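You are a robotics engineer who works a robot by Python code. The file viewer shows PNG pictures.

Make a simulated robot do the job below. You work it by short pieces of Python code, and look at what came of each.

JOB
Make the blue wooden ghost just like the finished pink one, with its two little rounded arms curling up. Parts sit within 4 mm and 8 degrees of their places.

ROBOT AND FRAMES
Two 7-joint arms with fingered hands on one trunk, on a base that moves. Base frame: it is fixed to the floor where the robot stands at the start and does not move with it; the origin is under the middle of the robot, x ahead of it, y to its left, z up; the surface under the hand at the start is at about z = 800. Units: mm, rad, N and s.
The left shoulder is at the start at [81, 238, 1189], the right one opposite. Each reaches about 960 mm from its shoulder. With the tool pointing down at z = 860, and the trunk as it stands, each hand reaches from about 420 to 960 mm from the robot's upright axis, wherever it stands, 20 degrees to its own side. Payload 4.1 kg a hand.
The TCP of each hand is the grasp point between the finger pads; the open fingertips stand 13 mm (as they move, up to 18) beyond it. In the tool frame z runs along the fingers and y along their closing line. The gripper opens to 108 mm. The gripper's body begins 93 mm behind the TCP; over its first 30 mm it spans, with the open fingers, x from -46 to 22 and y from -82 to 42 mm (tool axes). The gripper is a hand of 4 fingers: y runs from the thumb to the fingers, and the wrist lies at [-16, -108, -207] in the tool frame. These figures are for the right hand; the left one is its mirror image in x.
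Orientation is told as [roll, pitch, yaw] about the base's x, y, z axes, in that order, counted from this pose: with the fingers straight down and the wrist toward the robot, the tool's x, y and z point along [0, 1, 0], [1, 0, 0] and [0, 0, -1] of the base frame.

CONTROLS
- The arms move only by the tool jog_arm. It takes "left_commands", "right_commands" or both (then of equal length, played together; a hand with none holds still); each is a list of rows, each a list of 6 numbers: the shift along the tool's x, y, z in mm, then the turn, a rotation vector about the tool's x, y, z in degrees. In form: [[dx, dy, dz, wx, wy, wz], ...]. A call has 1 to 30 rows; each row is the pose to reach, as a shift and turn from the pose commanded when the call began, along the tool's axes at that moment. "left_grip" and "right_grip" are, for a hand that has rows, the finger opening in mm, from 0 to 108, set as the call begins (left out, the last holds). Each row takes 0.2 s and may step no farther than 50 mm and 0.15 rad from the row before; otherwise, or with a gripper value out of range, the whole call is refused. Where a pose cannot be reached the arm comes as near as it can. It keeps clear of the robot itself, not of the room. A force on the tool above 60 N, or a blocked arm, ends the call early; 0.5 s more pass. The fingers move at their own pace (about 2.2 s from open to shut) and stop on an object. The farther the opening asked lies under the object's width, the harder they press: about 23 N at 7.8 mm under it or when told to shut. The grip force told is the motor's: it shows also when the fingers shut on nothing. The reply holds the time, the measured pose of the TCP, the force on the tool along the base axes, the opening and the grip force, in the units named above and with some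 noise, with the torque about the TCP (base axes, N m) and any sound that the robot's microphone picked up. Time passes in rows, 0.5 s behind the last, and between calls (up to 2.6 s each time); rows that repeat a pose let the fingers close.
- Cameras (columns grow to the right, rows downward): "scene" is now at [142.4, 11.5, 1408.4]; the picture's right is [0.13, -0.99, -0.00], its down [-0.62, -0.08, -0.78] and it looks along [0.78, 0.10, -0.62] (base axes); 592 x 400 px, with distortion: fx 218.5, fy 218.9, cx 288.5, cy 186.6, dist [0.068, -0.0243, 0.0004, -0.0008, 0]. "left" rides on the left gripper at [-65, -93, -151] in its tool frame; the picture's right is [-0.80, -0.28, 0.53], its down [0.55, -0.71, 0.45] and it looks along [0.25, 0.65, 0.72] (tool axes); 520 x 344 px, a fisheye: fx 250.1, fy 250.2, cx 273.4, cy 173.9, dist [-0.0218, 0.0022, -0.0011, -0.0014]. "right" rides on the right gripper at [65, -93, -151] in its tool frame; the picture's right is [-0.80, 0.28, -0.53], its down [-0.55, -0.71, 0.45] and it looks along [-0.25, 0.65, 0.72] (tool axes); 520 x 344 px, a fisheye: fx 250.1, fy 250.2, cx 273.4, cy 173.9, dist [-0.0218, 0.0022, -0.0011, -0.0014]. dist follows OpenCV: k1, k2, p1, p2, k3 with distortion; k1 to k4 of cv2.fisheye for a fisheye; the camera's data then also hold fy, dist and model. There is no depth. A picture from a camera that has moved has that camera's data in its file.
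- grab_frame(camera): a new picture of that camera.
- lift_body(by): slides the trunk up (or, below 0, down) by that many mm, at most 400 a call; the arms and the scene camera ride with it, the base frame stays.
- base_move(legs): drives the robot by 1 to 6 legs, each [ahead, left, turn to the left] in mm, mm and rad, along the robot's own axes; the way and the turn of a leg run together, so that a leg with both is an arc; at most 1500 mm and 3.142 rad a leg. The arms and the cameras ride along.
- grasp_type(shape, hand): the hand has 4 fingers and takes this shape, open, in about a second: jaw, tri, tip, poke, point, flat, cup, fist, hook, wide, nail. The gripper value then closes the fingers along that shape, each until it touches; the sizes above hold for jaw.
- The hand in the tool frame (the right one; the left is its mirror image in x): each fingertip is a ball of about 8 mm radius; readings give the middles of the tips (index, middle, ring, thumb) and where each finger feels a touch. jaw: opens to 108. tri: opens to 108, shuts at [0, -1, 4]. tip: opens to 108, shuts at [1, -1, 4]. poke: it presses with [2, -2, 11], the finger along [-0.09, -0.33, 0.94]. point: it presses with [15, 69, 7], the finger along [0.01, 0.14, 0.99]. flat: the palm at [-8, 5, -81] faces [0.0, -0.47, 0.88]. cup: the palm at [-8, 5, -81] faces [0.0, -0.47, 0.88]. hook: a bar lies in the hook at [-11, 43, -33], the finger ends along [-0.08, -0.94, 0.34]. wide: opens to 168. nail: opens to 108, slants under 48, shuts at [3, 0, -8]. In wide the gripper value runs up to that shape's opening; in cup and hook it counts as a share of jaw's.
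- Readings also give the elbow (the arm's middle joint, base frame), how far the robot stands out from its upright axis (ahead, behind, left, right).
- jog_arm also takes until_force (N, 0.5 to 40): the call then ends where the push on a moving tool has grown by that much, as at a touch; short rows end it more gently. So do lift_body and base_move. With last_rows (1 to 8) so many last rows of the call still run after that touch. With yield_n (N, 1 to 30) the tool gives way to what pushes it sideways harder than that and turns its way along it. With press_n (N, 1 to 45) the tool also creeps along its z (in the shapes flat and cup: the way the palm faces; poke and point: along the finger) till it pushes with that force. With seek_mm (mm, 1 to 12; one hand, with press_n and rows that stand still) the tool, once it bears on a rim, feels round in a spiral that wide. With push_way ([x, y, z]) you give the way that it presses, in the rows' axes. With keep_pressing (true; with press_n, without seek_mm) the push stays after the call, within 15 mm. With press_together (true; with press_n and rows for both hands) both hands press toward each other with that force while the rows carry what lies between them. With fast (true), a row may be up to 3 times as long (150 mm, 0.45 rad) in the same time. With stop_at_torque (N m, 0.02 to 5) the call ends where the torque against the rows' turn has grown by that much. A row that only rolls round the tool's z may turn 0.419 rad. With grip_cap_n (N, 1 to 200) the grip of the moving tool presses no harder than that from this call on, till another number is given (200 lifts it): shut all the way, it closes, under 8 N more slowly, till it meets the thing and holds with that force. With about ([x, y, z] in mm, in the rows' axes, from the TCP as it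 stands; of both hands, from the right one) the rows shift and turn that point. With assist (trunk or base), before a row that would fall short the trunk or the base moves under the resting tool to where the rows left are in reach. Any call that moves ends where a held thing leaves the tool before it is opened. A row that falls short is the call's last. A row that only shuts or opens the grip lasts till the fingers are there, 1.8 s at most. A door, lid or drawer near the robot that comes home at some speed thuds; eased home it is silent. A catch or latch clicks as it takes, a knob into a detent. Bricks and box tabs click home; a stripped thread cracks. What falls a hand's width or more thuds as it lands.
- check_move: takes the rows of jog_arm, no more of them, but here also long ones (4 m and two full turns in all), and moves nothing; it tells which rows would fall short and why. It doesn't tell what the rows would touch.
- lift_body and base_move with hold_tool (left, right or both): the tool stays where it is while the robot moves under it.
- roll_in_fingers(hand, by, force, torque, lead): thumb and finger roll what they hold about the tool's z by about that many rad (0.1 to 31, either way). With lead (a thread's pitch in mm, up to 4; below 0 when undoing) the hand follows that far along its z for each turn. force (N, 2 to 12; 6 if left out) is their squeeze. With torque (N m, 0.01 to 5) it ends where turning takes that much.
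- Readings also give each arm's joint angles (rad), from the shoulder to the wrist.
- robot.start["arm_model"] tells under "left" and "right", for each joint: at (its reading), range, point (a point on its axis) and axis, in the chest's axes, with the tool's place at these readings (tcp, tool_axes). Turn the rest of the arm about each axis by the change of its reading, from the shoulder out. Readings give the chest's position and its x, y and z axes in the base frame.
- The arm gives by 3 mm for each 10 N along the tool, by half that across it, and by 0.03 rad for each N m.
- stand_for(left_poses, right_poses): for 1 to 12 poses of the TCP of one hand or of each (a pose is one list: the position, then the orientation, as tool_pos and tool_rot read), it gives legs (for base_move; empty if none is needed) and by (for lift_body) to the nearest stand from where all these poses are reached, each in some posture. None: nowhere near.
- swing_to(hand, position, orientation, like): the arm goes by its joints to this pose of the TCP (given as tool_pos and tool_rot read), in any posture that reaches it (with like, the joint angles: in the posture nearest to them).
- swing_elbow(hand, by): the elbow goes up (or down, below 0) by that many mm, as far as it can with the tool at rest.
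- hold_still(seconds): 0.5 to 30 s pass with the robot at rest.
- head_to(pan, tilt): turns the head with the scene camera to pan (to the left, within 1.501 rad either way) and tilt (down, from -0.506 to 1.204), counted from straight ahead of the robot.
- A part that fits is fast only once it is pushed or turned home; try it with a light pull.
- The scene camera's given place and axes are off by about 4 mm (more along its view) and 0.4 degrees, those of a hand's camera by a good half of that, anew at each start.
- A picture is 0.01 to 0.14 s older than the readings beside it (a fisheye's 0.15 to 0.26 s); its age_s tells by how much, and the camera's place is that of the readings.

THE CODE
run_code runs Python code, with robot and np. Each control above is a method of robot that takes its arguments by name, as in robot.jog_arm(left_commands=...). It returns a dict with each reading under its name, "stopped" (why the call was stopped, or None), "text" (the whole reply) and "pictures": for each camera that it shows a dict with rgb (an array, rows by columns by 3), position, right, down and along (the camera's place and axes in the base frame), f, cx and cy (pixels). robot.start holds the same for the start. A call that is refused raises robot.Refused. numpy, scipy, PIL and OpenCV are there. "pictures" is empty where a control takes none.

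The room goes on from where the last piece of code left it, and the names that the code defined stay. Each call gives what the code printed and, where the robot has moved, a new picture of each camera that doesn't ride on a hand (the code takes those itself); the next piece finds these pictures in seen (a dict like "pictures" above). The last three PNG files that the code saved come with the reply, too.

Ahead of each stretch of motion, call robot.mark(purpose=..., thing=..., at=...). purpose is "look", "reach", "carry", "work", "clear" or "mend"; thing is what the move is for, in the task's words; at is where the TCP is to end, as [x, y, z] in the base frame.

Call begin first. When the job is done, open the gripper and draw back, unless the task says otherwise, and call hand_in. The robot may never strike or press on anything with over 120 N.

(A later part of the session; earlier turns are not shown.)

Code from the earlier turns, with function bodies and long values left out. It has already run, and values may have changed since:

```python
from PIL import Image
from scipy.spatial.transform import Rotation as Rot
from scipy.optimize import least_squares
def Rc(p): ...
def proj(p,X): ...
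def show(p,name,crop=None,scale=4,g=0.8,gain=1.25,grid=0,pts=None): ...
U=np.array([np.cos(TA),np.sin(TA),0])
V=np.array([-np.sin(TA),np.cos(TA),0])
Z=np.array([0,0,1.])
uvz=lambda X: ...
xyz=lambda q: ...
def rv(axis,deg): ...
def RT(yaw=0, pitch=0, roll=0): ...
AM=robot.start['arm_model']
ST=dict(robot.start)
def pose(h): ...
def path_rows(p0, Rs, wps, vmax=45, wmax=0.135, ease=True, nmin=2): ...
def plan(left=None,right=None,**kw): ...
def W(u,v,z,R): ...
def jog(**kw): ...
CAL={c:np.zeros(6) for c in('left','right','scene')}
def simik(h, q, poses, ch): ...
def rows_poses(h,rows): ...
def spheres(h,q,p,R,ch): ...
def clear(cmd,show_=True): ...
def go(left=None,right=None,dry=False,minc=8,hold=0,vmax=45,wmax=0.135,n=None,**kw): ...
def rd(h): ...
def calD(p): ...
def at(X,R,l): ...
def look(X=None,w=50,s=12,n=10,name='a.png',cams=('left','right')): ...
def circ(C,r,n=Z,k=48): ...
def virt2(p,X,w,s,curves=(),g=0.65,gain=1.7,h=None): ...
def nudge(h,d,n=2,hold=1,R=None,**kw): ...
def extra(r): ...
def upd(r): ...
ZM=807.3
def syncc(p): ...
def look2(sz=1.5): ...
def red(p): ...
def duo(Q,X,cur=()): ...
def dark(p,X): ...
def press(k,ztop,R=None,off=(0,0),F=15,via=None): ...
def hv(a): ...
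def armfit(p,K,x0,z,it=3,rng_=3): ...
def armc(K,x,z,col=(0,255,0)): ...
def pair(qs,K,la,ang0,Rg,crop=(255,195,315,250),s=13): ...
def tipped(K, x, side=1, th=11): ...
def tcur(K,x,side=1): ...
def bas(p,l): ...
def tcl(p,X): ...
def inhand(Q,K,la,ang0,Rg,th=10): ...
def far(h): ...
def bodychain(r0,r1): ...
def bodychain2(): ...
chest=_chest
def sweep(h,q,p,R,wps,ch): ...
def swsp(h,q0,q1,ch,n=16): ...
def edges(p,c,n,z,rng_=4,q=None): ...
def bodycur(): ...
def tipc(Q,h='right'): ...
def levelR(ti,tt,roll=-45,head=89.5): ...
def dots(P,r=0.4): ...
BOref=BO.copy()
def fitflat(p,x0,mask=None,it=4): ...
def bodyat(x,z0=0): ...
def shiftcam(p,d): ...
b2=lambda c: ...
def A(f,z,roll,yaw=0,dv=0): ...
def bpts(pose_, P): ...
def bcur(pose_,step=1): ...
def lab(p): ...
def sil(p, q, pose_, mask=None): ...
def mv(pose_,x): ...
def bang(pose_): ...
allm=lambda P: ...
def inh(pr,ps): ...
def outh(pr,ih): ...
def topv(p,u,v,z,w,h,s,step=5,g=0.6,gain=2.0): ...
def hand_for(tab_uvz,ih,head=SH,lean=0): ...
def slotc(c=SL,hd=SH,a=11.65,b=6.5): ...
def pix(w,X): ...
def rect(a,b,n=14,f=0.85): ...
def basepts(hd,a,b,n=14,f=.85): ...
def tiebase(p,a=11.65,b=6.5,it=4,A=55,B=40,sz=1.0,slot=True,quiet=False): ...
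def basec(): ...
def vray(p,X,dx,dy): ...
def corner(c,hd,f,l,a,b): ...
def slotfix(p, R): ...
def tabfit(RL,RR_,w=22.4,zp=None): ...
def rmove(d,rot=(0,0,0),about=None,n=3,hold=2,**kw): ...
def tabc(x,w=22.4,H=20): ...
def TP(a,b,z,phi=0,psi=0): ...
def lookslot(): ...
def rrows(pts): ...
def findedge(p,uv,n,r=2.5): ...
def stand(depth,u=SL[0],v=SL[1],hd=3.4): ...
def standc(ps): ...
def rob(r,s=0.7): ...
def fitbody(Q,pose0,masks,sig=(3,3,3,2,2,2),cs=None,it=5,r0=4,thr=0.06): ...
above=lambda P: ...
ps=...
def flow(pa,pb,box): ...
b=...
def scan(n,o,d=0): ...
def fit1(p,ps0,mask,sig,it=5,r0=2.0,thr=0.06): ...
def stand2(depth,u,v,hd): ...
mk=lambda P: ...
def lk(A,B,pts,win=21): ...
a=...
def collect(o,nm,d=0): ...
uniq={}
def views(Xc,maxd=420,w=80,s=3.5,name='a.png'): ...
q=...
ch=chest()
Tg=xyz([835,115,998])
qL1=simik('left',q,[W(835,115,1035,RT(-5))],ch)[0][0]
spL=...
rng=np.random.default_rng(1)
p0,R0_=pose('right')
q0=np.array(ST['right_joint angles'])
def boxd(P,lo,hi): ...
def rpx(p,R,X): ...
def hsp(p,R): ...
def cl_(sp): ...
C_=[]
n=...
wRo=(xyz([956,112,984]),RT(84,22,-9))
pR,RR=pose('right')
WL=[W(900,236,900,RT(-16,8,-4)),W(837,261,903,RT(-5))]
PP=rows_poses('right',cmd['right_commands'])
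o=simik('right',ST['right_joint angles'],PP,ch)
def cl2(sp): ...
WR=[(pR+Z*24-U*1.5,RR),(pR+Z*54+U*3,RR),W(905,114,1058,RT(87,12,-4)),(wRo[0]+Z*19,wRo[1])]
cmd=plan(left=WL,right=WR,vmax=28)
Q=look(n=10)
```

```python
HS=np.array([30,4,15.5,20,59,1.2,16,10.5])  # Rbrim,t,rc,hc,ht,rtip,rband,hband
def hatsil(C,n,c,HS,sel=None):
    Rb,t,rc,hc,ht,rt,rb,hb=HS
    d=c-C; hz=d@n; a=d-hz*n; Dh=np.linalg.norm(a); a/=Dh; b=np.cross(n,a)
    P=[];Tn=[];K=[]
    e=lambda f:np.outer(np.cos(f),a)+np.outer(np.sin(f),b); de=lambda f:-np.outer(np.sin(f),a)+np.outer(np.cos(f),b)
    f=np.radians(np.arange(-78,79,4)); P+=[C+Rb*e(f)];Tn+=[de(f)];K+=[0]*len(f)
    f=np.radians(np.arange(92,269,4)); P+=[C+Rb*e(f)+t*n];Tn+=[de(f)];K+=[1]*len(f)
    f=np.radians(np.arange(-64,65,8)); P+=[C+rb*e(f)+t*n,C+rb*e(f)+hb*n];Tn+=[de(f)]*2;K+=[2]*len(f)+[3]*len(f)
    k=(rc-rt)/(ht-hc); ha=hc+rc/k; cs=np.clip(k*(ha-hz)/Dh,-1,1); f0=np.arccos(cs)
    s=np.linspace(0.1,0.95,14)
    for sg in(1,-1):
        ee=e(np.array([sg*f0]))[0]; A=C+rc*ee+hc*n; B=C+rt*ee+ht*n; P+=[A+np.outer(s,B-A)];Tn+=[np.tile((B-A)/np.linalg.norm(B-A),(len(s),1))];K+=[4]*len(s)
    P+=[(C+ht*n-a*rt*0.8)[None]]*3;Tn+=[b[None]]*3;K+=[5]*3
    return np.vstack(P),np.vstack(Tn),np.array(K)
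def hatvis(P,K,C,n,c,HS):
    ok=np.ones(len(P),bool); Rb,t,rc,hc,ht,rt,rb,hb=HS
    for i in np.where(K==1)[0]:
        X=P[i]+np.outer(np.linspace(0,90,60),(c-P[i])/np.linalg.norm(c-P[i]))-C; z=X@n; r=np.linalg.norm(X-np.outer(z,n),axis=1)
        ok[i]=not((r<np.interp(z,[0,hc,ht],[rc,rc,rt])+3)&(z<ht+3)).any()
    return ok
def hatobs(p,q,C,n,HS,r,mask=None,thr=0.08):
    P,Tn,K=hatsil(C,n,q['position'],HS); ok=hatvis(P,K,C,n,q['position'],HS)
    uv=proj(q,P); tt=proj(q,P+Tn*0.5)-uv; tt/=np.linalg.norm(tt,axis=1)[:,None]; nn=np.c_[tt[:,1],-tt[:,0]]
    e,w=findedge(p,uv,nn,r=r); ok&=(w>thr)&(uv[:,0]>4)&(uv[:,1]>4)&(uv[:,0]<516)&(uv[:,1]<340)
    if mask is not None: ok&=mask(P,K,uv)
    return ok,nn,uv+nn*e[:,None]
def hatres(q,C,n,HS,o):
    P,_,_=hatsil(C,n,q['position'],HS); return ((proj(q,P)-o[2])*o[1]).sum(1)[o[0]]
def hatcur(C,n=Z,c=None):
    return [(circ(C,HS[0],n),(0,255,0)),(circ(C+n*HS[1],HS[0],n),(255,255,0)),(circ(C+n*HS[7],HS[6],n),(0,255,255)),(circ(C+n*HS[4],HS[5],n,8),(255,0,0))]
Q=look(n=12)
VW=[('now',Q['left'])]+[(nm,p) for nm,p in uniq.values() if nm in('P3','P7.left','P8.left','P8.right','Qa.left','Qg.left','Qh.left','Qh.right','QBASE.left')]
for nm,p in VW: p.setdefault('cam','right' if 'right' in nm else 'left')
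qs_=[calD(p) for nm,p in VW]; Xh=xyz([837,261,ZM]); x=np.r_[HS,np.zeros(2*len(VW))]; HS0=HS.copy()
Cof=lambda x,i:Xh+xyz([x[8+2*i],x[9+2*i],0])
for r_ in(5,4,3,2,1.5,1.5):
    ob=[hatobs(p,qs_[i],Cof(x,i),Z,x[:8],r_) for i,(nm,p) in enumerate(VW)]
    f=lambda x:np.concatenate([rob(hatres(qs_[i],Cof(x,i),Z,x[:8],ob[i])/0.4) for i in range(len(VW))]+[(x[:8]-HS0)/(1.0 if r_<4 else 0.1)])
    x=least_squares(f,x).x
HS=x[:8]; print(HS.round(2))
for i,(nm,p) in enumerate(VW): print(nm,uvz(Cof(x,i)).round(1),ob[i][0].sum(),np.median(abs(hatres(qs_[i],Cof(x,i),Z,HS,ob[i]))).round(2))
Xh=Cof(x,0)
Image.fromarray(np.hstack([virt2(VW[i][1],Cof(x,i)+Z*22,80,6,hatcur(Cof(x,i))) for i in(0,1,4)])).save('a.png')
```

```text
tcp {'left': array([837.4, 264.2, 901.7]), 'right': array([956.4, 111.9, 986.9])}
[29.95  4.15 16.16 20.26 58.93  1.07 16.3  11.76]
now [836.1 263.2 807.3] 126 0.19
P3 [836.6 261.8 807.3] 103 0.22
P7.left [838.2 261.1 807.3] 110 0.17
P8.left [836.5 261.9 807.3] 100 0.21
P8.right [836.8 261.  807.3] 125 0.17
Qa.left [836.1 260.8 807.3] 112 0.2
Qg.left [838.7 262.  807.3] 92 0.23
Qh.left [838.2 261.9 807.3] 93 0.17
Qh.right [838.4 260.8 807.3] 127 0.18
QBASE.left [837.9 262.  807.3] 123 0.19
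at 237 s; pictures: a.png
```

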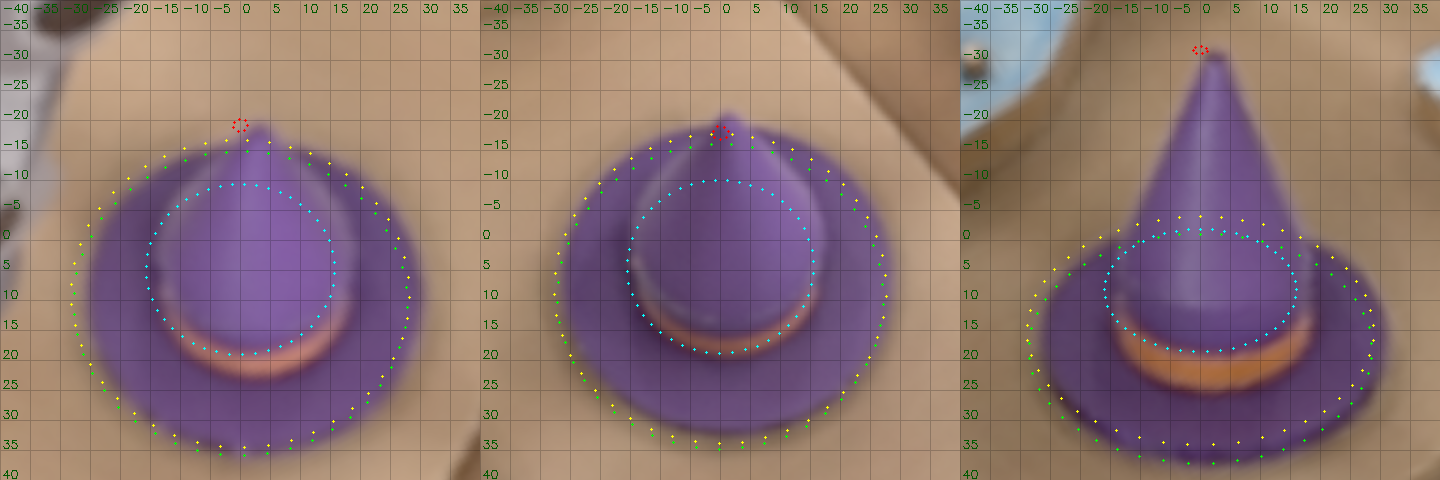

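```python
robot.mark(purpose='reach',thing='purple hat',at=[float(x) for x in xyz([836.8,260.7,831])])
r=go(left=[W(837.2,260.7,860,RT(-5)),W(837.2,260.7,832.5,RT(-5))],n=7,hold=1,left_grip=52,grip_cap_n=10)
Q=look(n=12)
def hatfit(Q,C,n=Z,sig=(3,3,3,.05,.05),masks={},rs=(4,3,2,1.5,1.5),cams=None):
    cams=cams or list(Q); qs={c:calD(Q[c]) for c in cams}; x=np.zeros(5); sig=np.array(sig,float)
    def ps_(x):
        nn=n+U*x[3]+V*x[4]; nn=nn/np.linalg.norm(nn); return C+xyz(x[:3]),nn
    for r_ in rs:
        ob={c:hatobs(Q[c],qs[c],*ps_(x),HS,r_,masks.get(c)) for c in cams}
        f=lambda x:np.concatenate([rob(hatres(qs[c],*ps_(x),HS,ob[c])/0.4)*.6 for c in cams]+[x/sig])
        s=least_squares(f,x,x_scale=[1,1,1,.02,.02]); x=s.x
    C,n=ps_(x); sd=np.sqrt(np.diag(np.linalg.inv(s.jac.T@s.jac)))
    print('hat',uvz(C).round(2),'tilt u,v deg',np.degrees(uvz(n)[:2]).round(1),{c:(int(ob[c][0].sum()),np.median(abs(hatres(qs[c],C,n,HS,ob[c]))).round(2)) for c in cams},'sd',(sd*[1,1,1,57,57]).round(2))
    return C,n
Ch,nh=hatfit(Q,xyz([837,261,ZM]),sig=(3,3,1,1e-4,1e-4),cams=['left'])
pt,Rt=Q['left']['tcp'],Q['left']['R']; print('hat in tool',(Rt.T@(Ch-pt)).round(1))
tp_=[(circ(pt+Rt@np.array(t),8),(255,0,255)) for t in ST['left_fingertips']]
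Image.fromarray(virt2(Q['left'],Ch+Z*18,110,8,hatcur(Ch)+tp_)).save('a.png')
```

```text
left 8 rows {'lwall': (85, 'elbow', 0), 'bwall': (147, 'fing', 0), 'table': (70, 'fing', 6), 'lever': (67, 'elbow', 0), 'model': (218, 'cam', 7)} maxerr 0.0 0.0 q [ 0.34  0.32 -0.25  1.68  0.23 -1.28  0.3 ] elbow [408. 336. 948.]
arms (np.float64(129.8022002976823), 'hand', 'fing', 0)
left uvz [838.1 258.4 832.3] roll,pitch,yaw [-0.1 -0.2 -5.3] F [ 0.5 -0.   0.1] w 51.4 gf 0.2 elbow [406. 336. 948.] q [ 0.34  0.32 -0.25  1.69  0.23 -1.29  0.3 ]
  tips [[-8.8, 34.1, 4.0], [10.3, 34.0, 3.7], [26.7, -7.0, -60.5], [3.2, -34.3, 2.9]]
tcp {'left': array([838.7, 258.6, 833.1]), 'right': array([956.4, 111.6, 986.5])}
hat [837.52 261.02 807.37] tilt u,v deg [ 0. -0.] {'left': (89, np.float64(0.2))} sd [0.33 0.17 0.6  0.01 0.01]
hat in tool [ 2.3 -1.3 25.8]
at 239 s; pictures: scene, a.png
```

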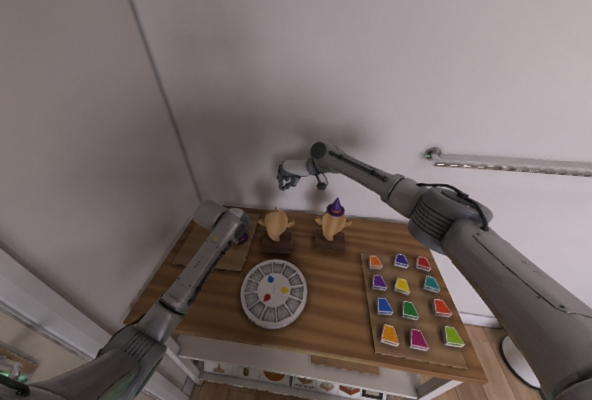

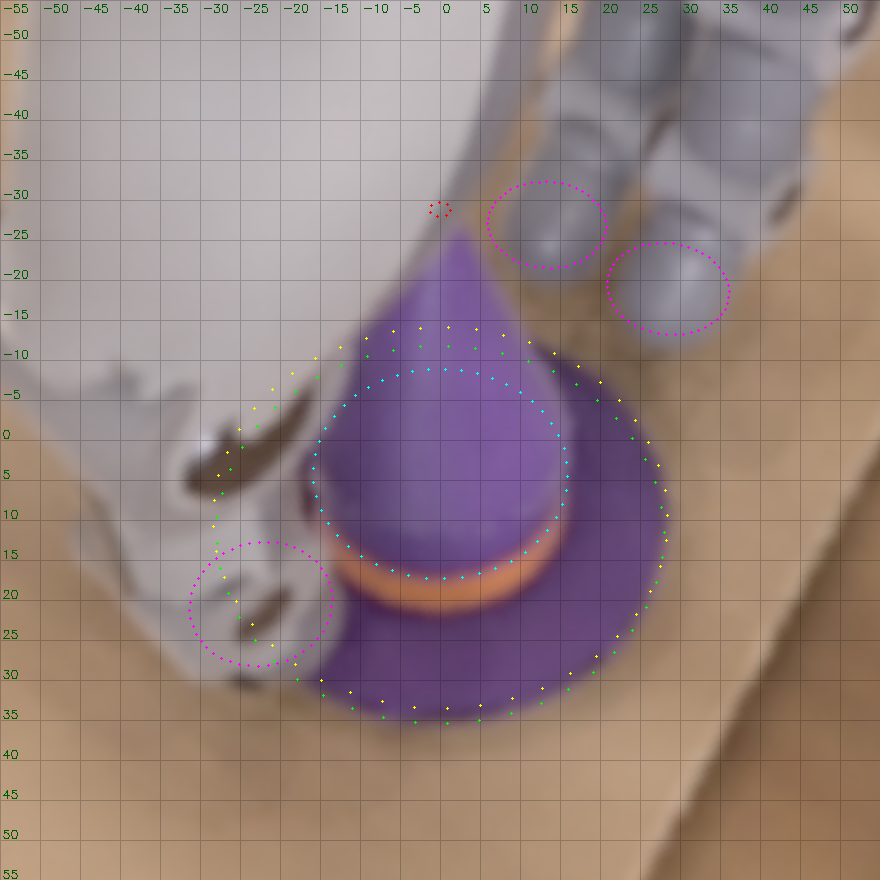

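```python
r=nudge('left',Rt@np.array([1.7,-1.2,7.0]),n=2,hold=1,left_grip=42)
r=jog(left_commands=[[0]*6]*5,left_grip=0,grip_cap_n=10); rd('left'); extra(r); print(ST['left_fingertips'])
Q=look(n=12)
hm={'left':lambda P,K,uv:((P-Ch)@V<-3)|(((P-Ch)@U<-8)&((P-Ch)@V<-2))}
Ch,nh=hatfit(Q,Ch,sig=(3,3,1,.05,.05),cams=['left'])
pt,Rt=Q['left']['tcp'],Q['left']['R']; print('hat in tool',(Rt.T@(Ch-pt)).round(1))
tp_=[(circ(pt+Rt@np.array(t),8),(255,0,255)) for t in ST['left_fingertips']]
Image.fromarray(np.hstack([virt2(Q['left'],Ch+Z*18,90,8,hatcur(Ch,nh)+tp_),virt2(Q['right'],Ch+Z*18,90,8,hatcur(Ch,nh))])).save('a.png')
```

```text
left uvz [837.5 260.2 825.8] roll,pitch,yaw [-0.1 -0.2 -5.3] F [0.2 0.3 0. ] w 43.4 gf 0.0 elbow [403. 335. 945.] q [ 0.33  0.32 -0.25  1.68  0.23 -1.27  0.29]
  tips [-8.6, 28.9, 4.4] [2.3, -29.2, 3.3] touch None M [-0.04, -0.03, -0.02]
left uvz [837.4 260.2 825.8] roll,pitch,yaw [-0.1 -0.2 -5.3] F [ 0.  -0.7  0.4] w 23.2 gf 8.4 elbow [403. 335. 945.] q [ 0.33  0.32 -0.25  1.68  0.23 -1.27  0.29]
  tips [-9.5, 16.3, 3.8] [1.1, -22.8, 3.2] touch [[-6.6, 10.7, 3.8], [7.7, 11.5, 4.0], None, [1.1, -16.1, 3.1]] M [0.0, -0.02, 0.0]
[[-9.5, 16.3, 3.8], [9.6, 18.4, 4.3], [27.1, -7.4, -67.9], [1.1, -22.8, 3.2]]
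tcp {'left': array([837.9, 260.5, 826.5]), 'right': array([956.5, 111.6, 986.4])}
hat [837.92 261.71 807.4 ] tilt u,v deg [0.2 0.2] {'left': (69, np.float64(0.16))} sd [0.42 0.24 0.76 1.01 0.97]
hat in tool [ 1.2 -0.1 19.1]
at 242 s; pictures: scene, a.png
```

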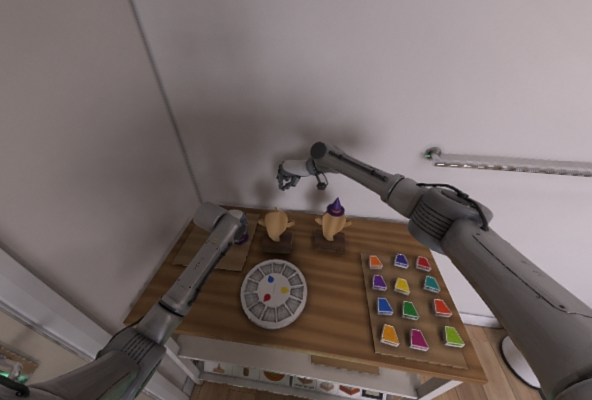

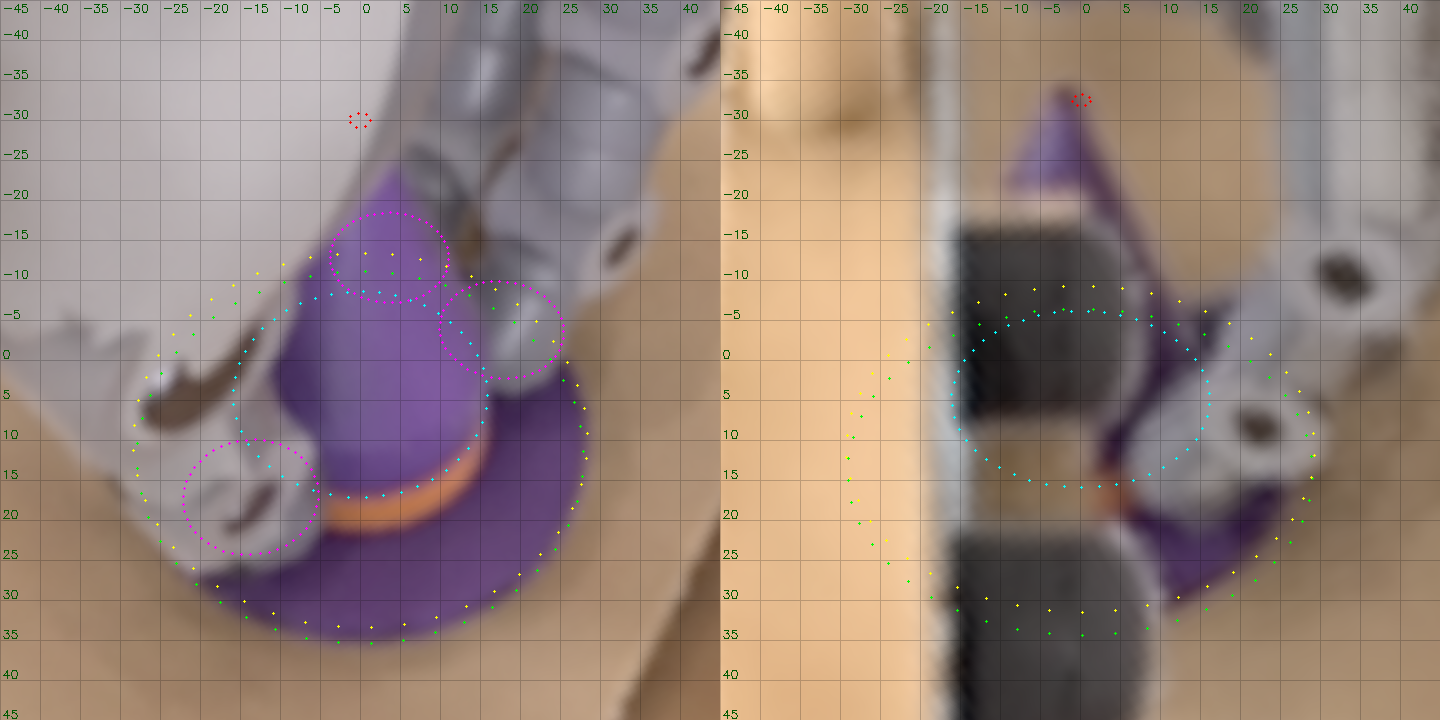

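```python
LH=Rt.T@(Ch-pt)
tgt=at(xyz([835,115,1011]),RT(-3),LH)
robot.mark(purpose='carry',thing='purple hat onto the dowel of the blue ghost',at=[float(x) for x in at(xyz([835,115,980]),RT(-3),LH)[0]])
pL,RL=pose('left')
WL=[(pL+Z*25,RL),W(836,252,930,RT(-5)),W(835,218,1015,RT(-4)),W(835,165,1042,RT(-3)),(tgt[0]+Z*3+V*8,tgt[1]),tgt]
r=go(left=WL,vmax=32,hold=1)
Q=look(n=12); show(Q['left'],'a.png',scale=2); show(Q['right'],'b.png',crop=(0,0,300,300),scale=3.5)
```

```text
left 14 rows {'lwall': (88, 'elbow', 3), 'bwall': (147, 'fing', 2), 'table': (70, 'fing', 0), 'lever': (70, 'elbow', 2), 'model': (123, 'fing', 12)} maxerr 0.0 0.0 q [ 0.67  0.18 -0.37  1.9   0.15 -1.83  0.56] elbow [ 517.  261. 1003.]
arms (np.float64(29.7870358947672), 'fing', 'hand', 12)
left uvz [ 835.1  112.1 1029.9] roll,pitch,yaw [-0.3  0.2 -3. ] F [ 0.9  0.1 -0.2] w 24.6 gf 9.4 elbow [ 517.  275. 1007.] q [ 0.67  0.23 -0.41  1.93  0.19 -1.83  0.61]
  tips [[-9.5, 16.3, 3.8], [8.9, 18.2, 3.9], [27.8, -4.1, -70.6], [1.0, -21.5, 2.8]]
tcp {'left': array([ 834.2,  113.8, 1029.7]), 'right': array([956.2, 111. , 986.4])}
at 245 s; pictures: scene, a.png, b.png
```

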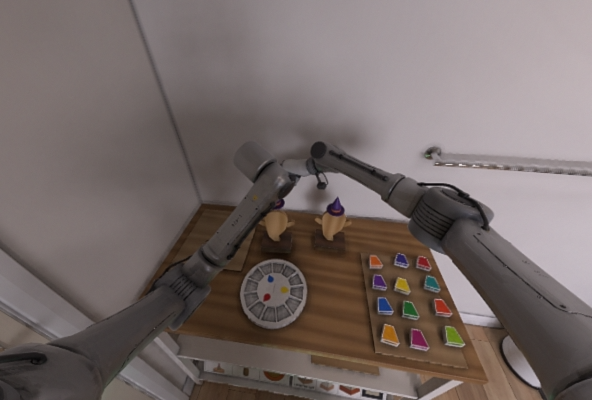

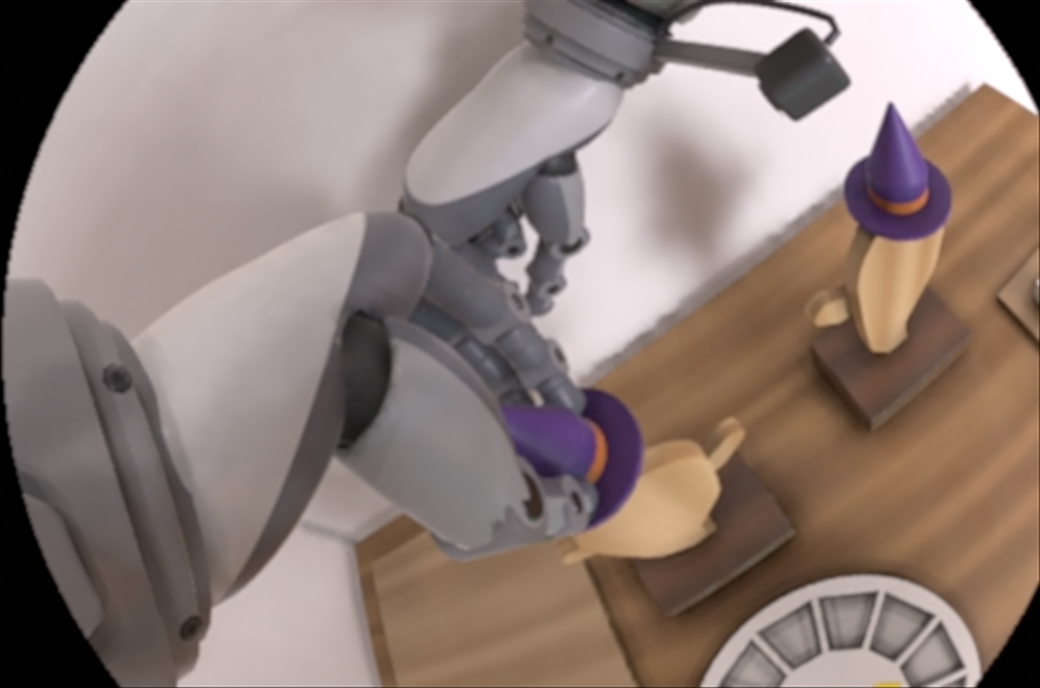

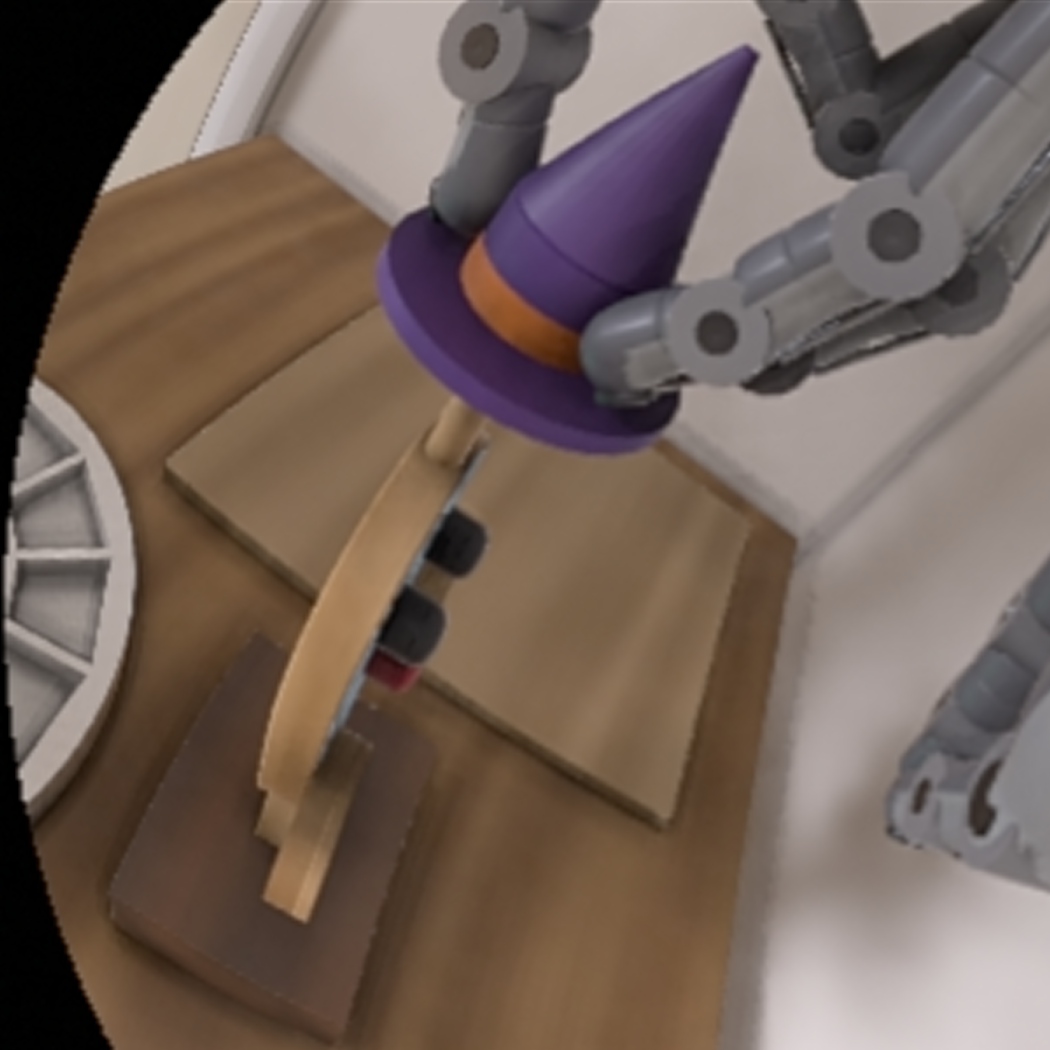

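```python
Q0=Q
Ch,nh=hatfit(Q,Q['left']['tcp']+Q['left']['R']@LH,sig=(3,3,3,.05,.05),cams=['right'],rs=(7,5,4,3,2,1.5))
Chl,nhl=hatfit(Q,Q['left']['tcp']+Q['left']['R']@LH,sig=(3,3,1,.03,.03),cams=['left'])
Image.fromarray(np.hstack([virt2(Q['left'],Ch-Z*30,150,5,hatcur(Chl,nhl)+standc(ps)),virt2(Q['right'],Ch-Z*30,150,5,hatcur(Ch,nh)+standc(ps))])).save('a.png')
```

```text
hat [ 833.59  114.8  1012.75] tilt u,v deg [0.6 1. ] {'right': (107, np.float64(0.19))} sd [0.16 0.51 0.22 0.26 0.53]
hat [ 834.66  115.17 1010.42] tilt u,v deg [-0.6  0.7] {'left': (73, np.float64(0.26))} sd [0.41 0.26 0.68 0.86 0.91]
at 245 s; pictures: a.png
```

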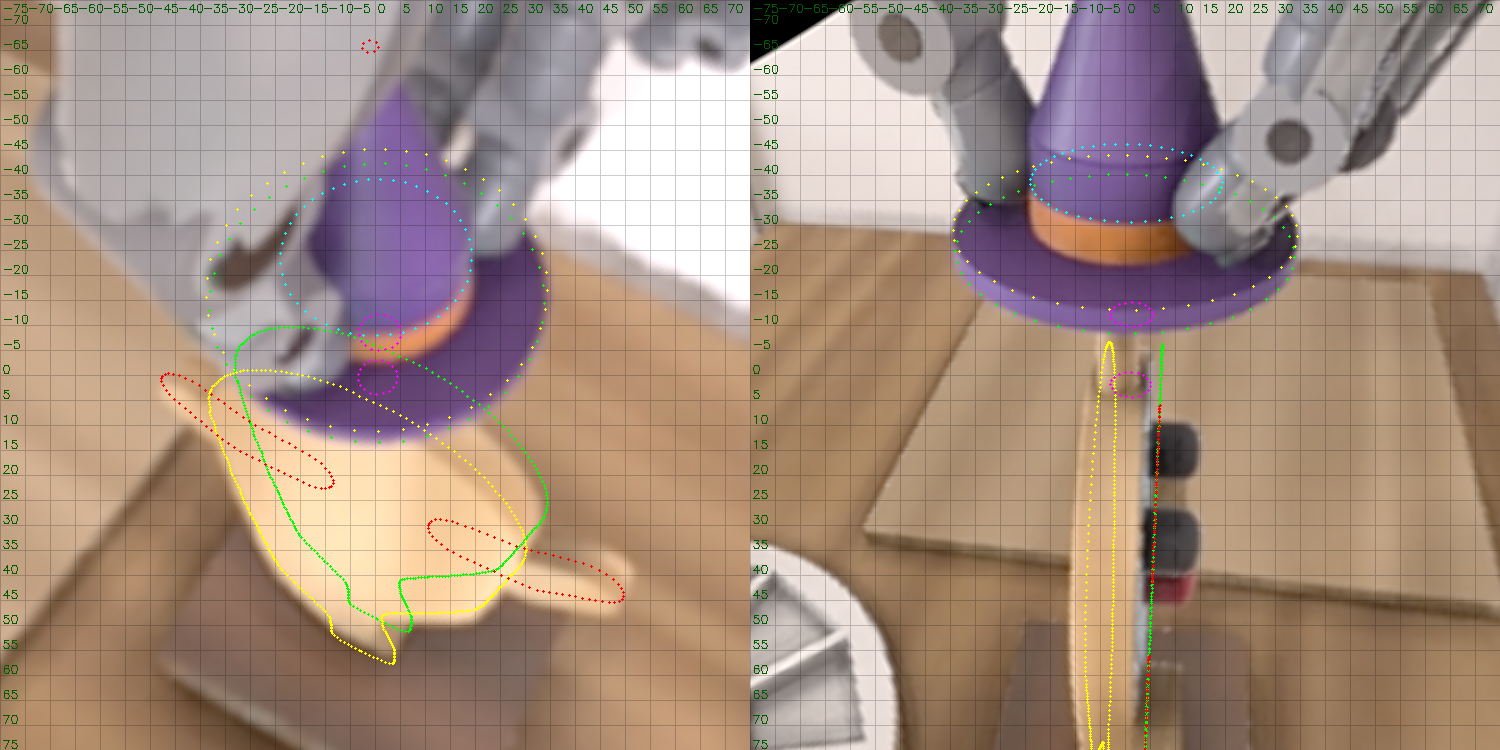

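```python
def occl(X,c,C,n,r=33):
    d=c-X; t=((C-X)@n)/(d@n); Y=X+d*t[:,None]; return (t>0)&(np.linalg.norm(Y-C,axis=1)<r)
def dowsil(pose_,c,r):
    A=bpts(pose_,[[u,366.4,813.3] for u in np.arange(757,773.1,1.0)]); ax=A[0]-A[-1]; ax/=np.linalg.norm(ax); s=np.cross(ax,c-A[8]); s/=np.linalg.norm(s)
    return np.r_[A+s*r,A-s*r],ax
def joint(Q,C,n,ps0,rs=(4,3,2.5,2,1.5,1.5),sigb=(2,2,1.5,1,1,1),plot=True,sigh=.04):
    qs={c:calD(Q[c]) for c in('left','right')}; x=np.zeros(21)
    sig=np.r_[4,4,4,sigh,sigh,sigb,2,2,2,[.35]*6,.3]
    def un(x):
        nn=n+U*x[3]+V*x[4]; nn=nn/np.linalg.norm(nn); cams={}
        for c,sh,ro in(('left',x[11:14],x[14:17]),('right',np.zeros(3),x[17:20])):
            q=dict(qs[c]); q['position']=q['position']+xyz(sh); R=Rot.from_rotvec(np.radians(ro)).as_matrix()@Rc(q); q['right'],q['down'],q['along']=R.T; cams[c]=q
        return C+xyz(x[:3]),nn,mv(ps0,x[5:11]),cams,4+x[20]
    for r_ in rs:
        Cc,nn,pb,cams,rd_=un(x); ob={};obb={}
        for c,q in cams.items():
            hm=(lambda P,K,uv:(K!=5)&((P-Cc)@V<3)&(uv[:,0]>296)|((K==0)&((P-Cc)@V<0))) if c=='left' else (lambda P,K,uv:~((K==1)|((K>=2)&(K<5)&((P-Cc)@U>6)&((P-Cc)@Z<32))))
            ob[c]=hatobs(Q[c],q,Cc,nn,HS,r_,hm)
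            P3,nm,s=sil(Q[c],q,pb,lambda P:P[:,0]<(922 if c=='left' else 850)); X=bpts(pb,P3); uv=proj(q,X); e,w=findedge(Q[c],uv,nm,r=r_)
            m=(w>0.07)&~occl(X,q['position'],Cc,nn)
            if c=='right': m&=(P3[:,2]<810)&((X-Cc)@V<5)|((P3[:,2]>815)&((X-Cc)@V<5)&(P3[:,0]<790))
            obb[c]=(P3[m],nm[m],uv[m]+nm[m]*e[m,None])
        q=cams['right']; Pd,ax=dowsil(pb,q['position'],rd_); uv=proj(q,Pd); t=proj(q,Pd+ax*.5)-uv; t/=np.linalg.norm(t,axis=1)[:,None]; nd=np.c_[t[:,1],-t[:,0]]; e,w=findedge(Q['right'],uv,nd,r=r_)
        md=(w>0.05)&~occl(Pd,q['position'],Cc,nn,32); od=uv+nd*e[:,None]
        def parts(x):
            Cc,nn,pb,cams,rd_=un(x)
            return [hatres(cams[c],Cc,nn,HS,ob[c]) for c in cams]+[((proj(cams[c],bpts(pb,o[0]))-o[2])*o[1]).sum(1) for c,o in obb.items()]+[((proj(cams['right'],dowsil(pb,cams['right']['position'],rd_)[0])-od)*nd).sum(1)[md]]
        f=lambda x:np.concatenate([rob(a/0.4)*.5 for a in parts(x)]+[x/sig])
        s=least_squares(f,x,x_scale=sig); x=s.x
    Cc,nn,pb,cams,rd_=un(x)
    rel=lambda x:(lambda a:uvz(bpts(a[2],[755.5,366.4,813.3])[0]-a[0]))(un(x))
    Jr=np.array([(rel(x+np.eye(21)[i]*sig[i]*.01)-rel(x))/(sig[i]*.01) for i in range(21)]).T; cov=Jr@np.linalg.inv(s.jac.T@s.jac)@Jr.T
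    print('n,med',[(len(a),np.median(abs(a)).round(2) if len(a) else 0) for a in parts(x)]); print('x',x.round(2))
    ax=uvz(bpts(pb,[755,366.4,813.3])[0]-bpts(pb,[855,366.4,813.3])[0])/100
    print('hat',uvz(Cc).round(1),'tilt',np.degrees(uvz(nn)[:2]).round(1),'body lean',np.degrees(ax[:2]).round(1),'dowel top - hat',rel(x).round(2),'sd',np.sqrt(np.diag(cov)).round(2))
    if plot:
        ims=[]
        for c,q in cams.items():
            q2=dict(q); q2['D']=-CAL[c]
            ims.append(virt2(q2,Cc-Z*18,100,7,hatcur(Cc,nn)+standc(pb)[:2]+standc(pb)[-1:],g=.8,gain=1.3))
        Image.fromarray(np.hstack(ims)).save('a.png')
    return Cc,nn,pb,rel(x)
C1,n1,pb1,rel1=joint(Q,Ch,nh,ps)
```

```text
n,med [(50, np.float64(0.27)), (83, np.float64(0.2)), (206, np.float64(0.17)), (89, np.float64(0.14)), (20, np.float64(0.32))]
x [ 0.42 -0.05 -0.19 -0.    0.   -2.1  -0.46 -0.34  0.03 -0.13 -0.64 -0.69 -0.42  1.91  0.01 -0.15 -0.02 -0.06 -0.06 -0.11  0.08]
hat [ 834.   114.7 1012.6] tilt [0.4 1.2] body lean [ 0.4 -1.1] dowel top - hat [ -1.43  -0.68 -12.91] sd [0.32 0.55 0.69]
at 245 s; pictures: a.png
```

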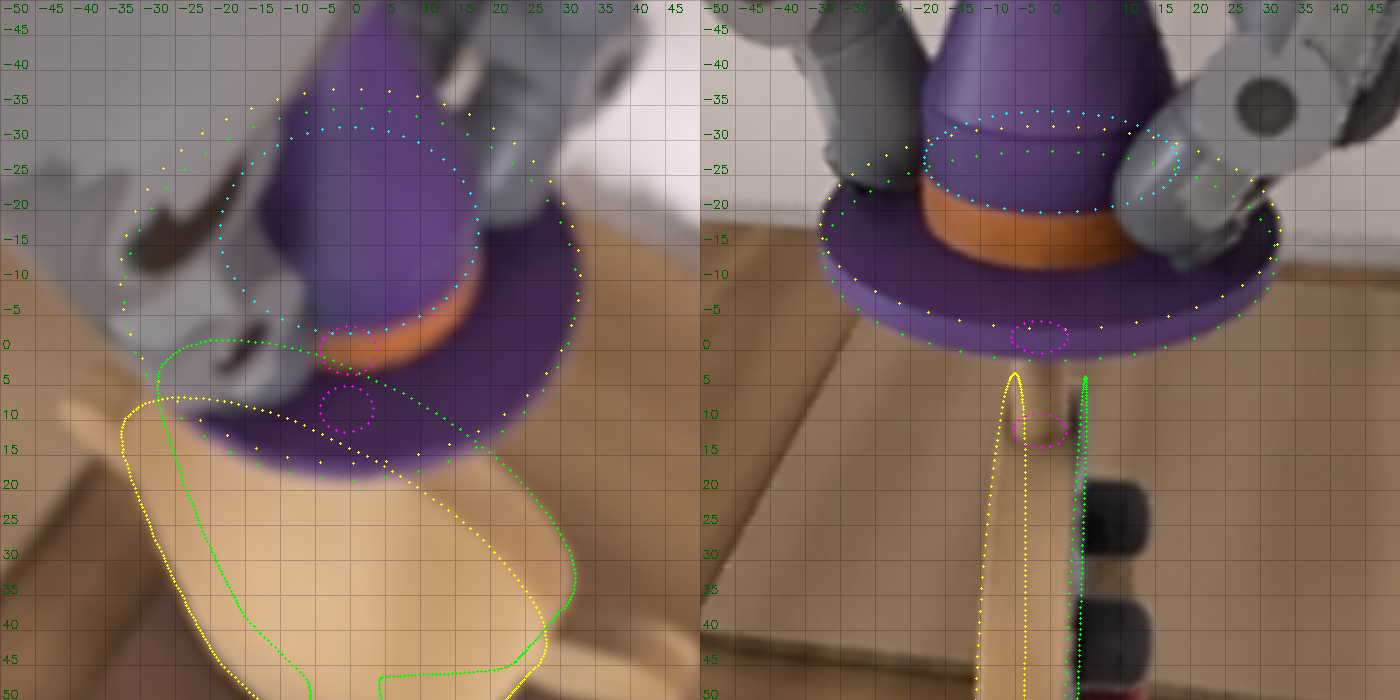

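```python
pA=VW[0][1]
pbA=fitbody({'left':pA},pb1,{'left':lambda P:P[:,0]<922},sig=(3,3,2,1,1,1),it=6,r0=5)
pbA=pbA[0] if not (isinstance(pbA,tuple) and np.shape(pbA[0])==(3,)) else pbA
def dowc(pb,us=(755.5,774.3)): return [(bpts(pb,np.array([[u,366.4+4*np.cos(a),813.3+4*np.sin(a)] for u in us for a in np.linspace(0,6.28,24)])),(255,0,255))]
Xd=bpts(pbA,[772,366.4,813.3])[0]
a=virt2(pA,Xd,40,16,bcur(pbA)[:2]+dowc(pbA),g=.9,gain=1.2)
Xd=bpts(pb1,[772,366.4,813.3])[0]
b=virt2(Q['right'],Xd,40,16,[],g=.8,gain=1.4)
Image.fromarray(np.hstack([a,b])).save('a.png')
print(BOref[BOref[:,0]<777])
```

```text
fit [ 1.82 -1.36 -3.32  0.65  0.27 -0.18 -0.    0.    0.  ] {'left': 315} med 0.18
Traceback (most recent call last):
  File "code191", line 3, in <module>
    pbA=pbA[0] if not (isinstance(pbA,tuple) and np.shape(pbA[0])==(3,)) else pbA
                                                 ~~~~~~~~^^^^^^^^
ValueError: setting an array element with a sequence. The requested array has an inhomogeneous shape after 2 dimensions. The detected shape was (2, 3) + inhomogeneous part.
at 245 s; pictures: none, as the robot has not moved
```

```python
pbA=pbA[0]
def dowc(pb,us=(755.5,774.3)): return [(bpts(pb,np.array([[u,366.4+4*np.cos(a),813.3+4*np.sin(a)] for u in us for a in np.linspace(0,6.28,24)])),(255,0,255))]
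Xd=bpts(pbA,[772,366.4,813.3])[0]
a=virt2(pA,Xd,40,16,bcur(pbA)[:2]+dowc(pbA),g=.9,gain=1.2)
Xd=bpts(pb1,[772,366.4,813.3])[0]
b=virt2(Q['right'],Xd,40,16,dowc(pb1)+bcur(pb1)[:2],g=.8,gain=1.4)
Image.fromarray(np.hstack([a,b])).save('a.png')
print(BOref[BOref[:,0]<777].round(1).tolist())
```

```text
[[777.0, 381.7], [776.4, 380.4], [775.8, 379.0], [775.4, 377.6], [774.9, 376.2], [774.5, 374.8], [774.2, 373.3], [774.0, 371.8], [773.9, 370.4], [774.0, 368.9], [774.2, 367.4], [774.3, 365.9], [774.3, 364.4], [774.3, 362.9], [774.3, 361.4], [774.3, 359.9], [774.5, 358.4], [774.9, 357.1], [775.3, 355.7], [775.7, 354.3], [776.2, 352.9], [776.7, 351.5]]
at 245 s; pictures: a.png
```

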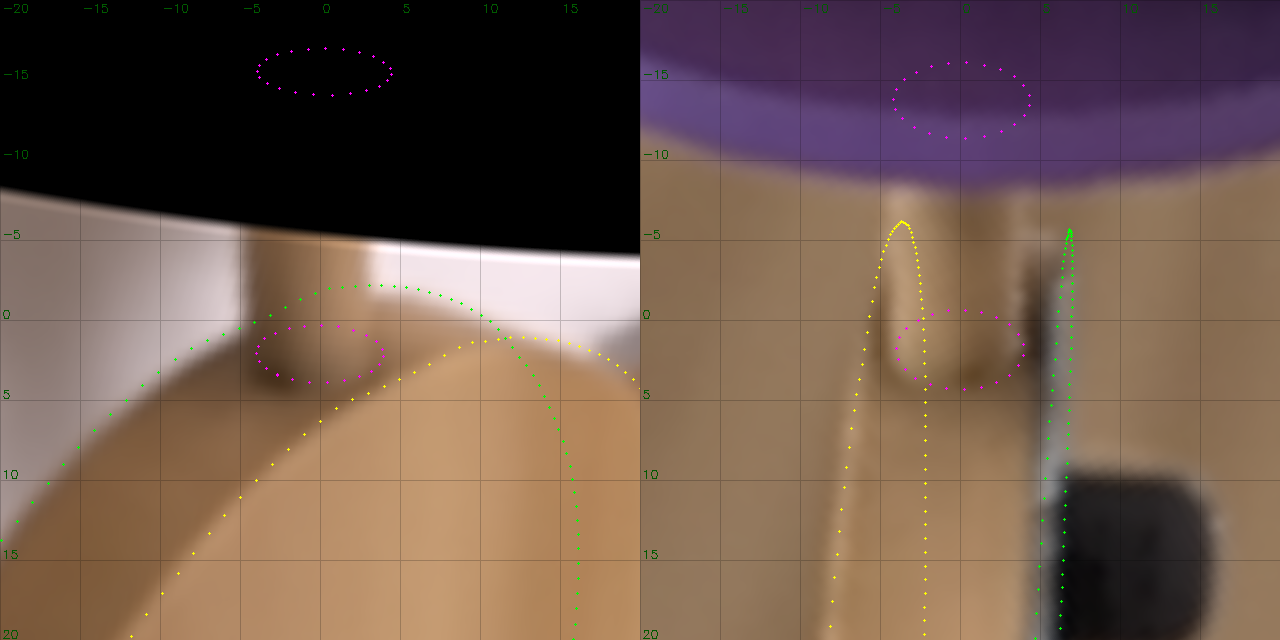

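```python
pL,RL=pose('left'); Xh_=pL+RL@LH
Rn=rv(U,1.2)@RL
tg=at(Xh_+xyz([-1.5,-0.3,-9.5]),Rn,LH)
r=nudge('left',tg[0]-pL,n=3,hold=1,R=Rn)
Q=look(n=12)
C2,n2,pb2,rel2=joint(Q,C1+xyz([-1.5,-0.3,-9.5]),Z*1.0,pb1)
```

```text
left uvz [ 833.3  112.2 1019.9] roll,pitch,yaw [ 1.   0.2 -3.1] F [-0.4 -0.4 -0.2] w 23.0 gf 9.7 elbow [515. 275. 999.] q [ 0.66  0.23 -0.43  1.93  0.16 -1.83  0.61]
  tips [-9.5, 16.3, 3.8] [1.0, -21.5, 2.8] touch [[-5.9, 12.0, 4.1], [7.7, 13.3, 4.6], None, [1.6, -16.4, 2.4]] M [0.01, 0.04, -0.01]
tcp {'left': array([ 832.5,  112.2, 1020.6]), 'right': array([956.1, 111. , 986.4])}
n,med [(49, np.float64(0.23)), (83, np.float64(0.24)), (192, np.float64(0.19)), (77, np.float64(0.13)), (0, 0)]
x [-0.88  0.82  0.01  0.01 -0.02 -0.35 -0.08 -0.06 -0.33  0.06 -0.05 -1.37  0.58  1.78  0.15 -0.1   0.07 -0.19  0.   -0.12  0.  ]
hat [ 831.6  115.3 1003.1] tilt [ 0.3 -1.3] body lean [ 0.5 -0.8] dowel top - hat [ 0.67 -0.95 -3.47] sd [0.32 0.55 0.81]
at 246 s; pictures: scene, a.png
```

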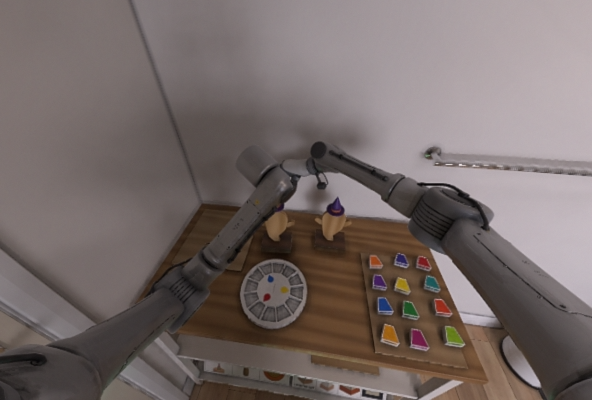

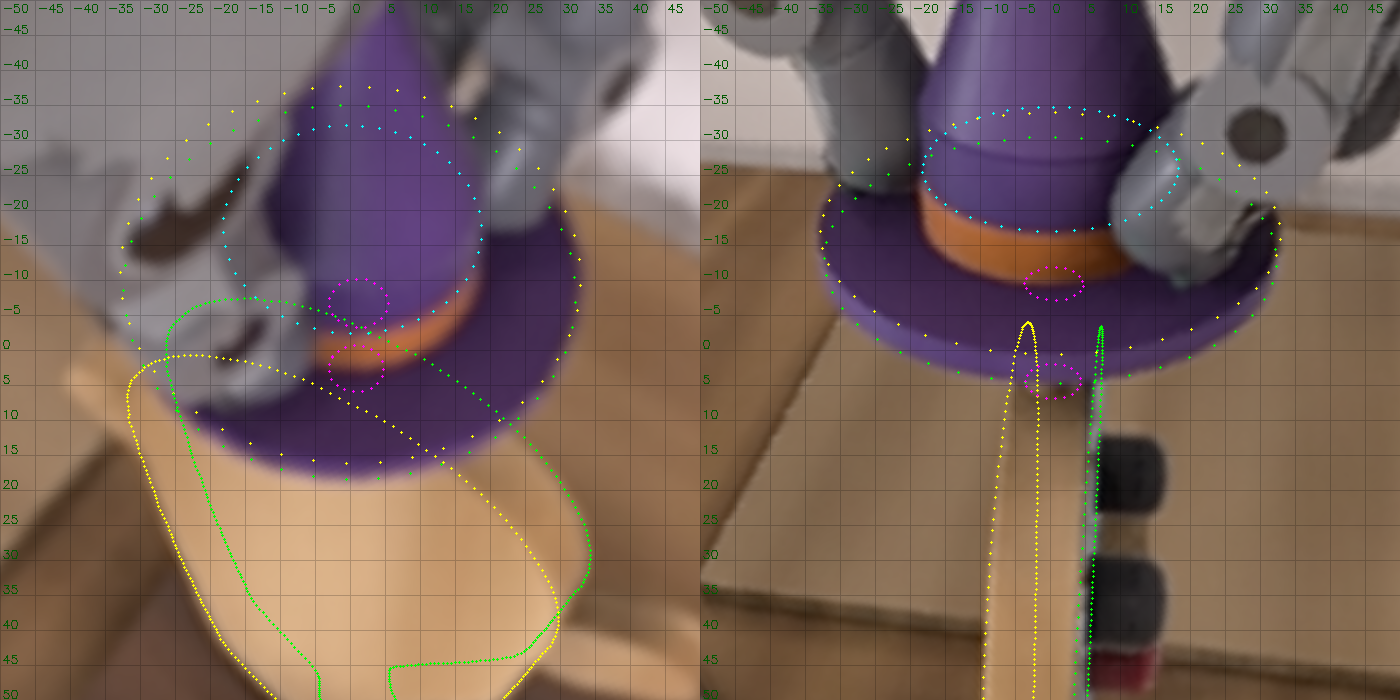

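```python
pL,RL=pose('left'); z0=pL[2]
zs=[1,2.5,4,5.5,7,9,11,13.5,16,18,20,21.5,23,24.5]
rows=[list(map(float,np.r_[RL.T@(xyz([0.6,-0.5,0])-Z*z),0,0,0])) for z in zs]
r=upd(robot.jog_arm(left_commands=rows,until_force=2.5)); print(r['stopped']); rd('left'); extra(r)
Q=look(n=12)
dz=pose('left')[0][2]-z0; print(dz)
C3,n3,pb3,rel3=joint(Q,C2+xyz([.6,-.5,dz]),n2,pb2)
```

```text
stopped in row 14 (left hand): the force on the tool changed by as much as was asked; the commanded pose now lies on the row's line, as far along as the tool got
left uvz [833.5 112.5 997.2] roll,pitch,yaw [ 1.   0.2 -3.1] F [-0.1 -0.4  0.3] w 23.4 gf 9.6 elbow [505. 276. 990.] q [ 0.62  0.23 -0.45  1.9   0.14 -1.77  0.61]
  tips [-9.5, 16.3, 3.8] [1.0, -21.5, 2.8] touch [[-5.4, 12.0, 4.2], [8.3, 13.1, 3.7], None, [1.9, -15.8, 2.9]] M [0.01, 0.0, 0.0]
tcp {'left': array([833. , 114.1, 997.3]), 'right': array([956.1, 111.2, 986.3])}
-23.30476417476052
n,med [(49, np.float64(0.21)), (81, np.float64(0.18)), (182, np.float64(0.19)), (55, np.float64(0.12)), (1, np.float64(1.4))]
x [-0.1   0.58  0.32  0.01 -0.    0.24 -0.01  0.03 -0.15  0.1   0.1  -1.17 -0.77  1.67  0.   -0.07 -0.02 -0.11  0.01 -0.07  0.01]
hat [832.1 115.3 980.1] tilt [ 0.6 -1.5] body lean [ 0.6 -0.7] dowel top - hat [ 0.51 -0.9  19.56] sd [0.42 0.5  0.83]
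at 250 s; pictures: scene, a.png
```

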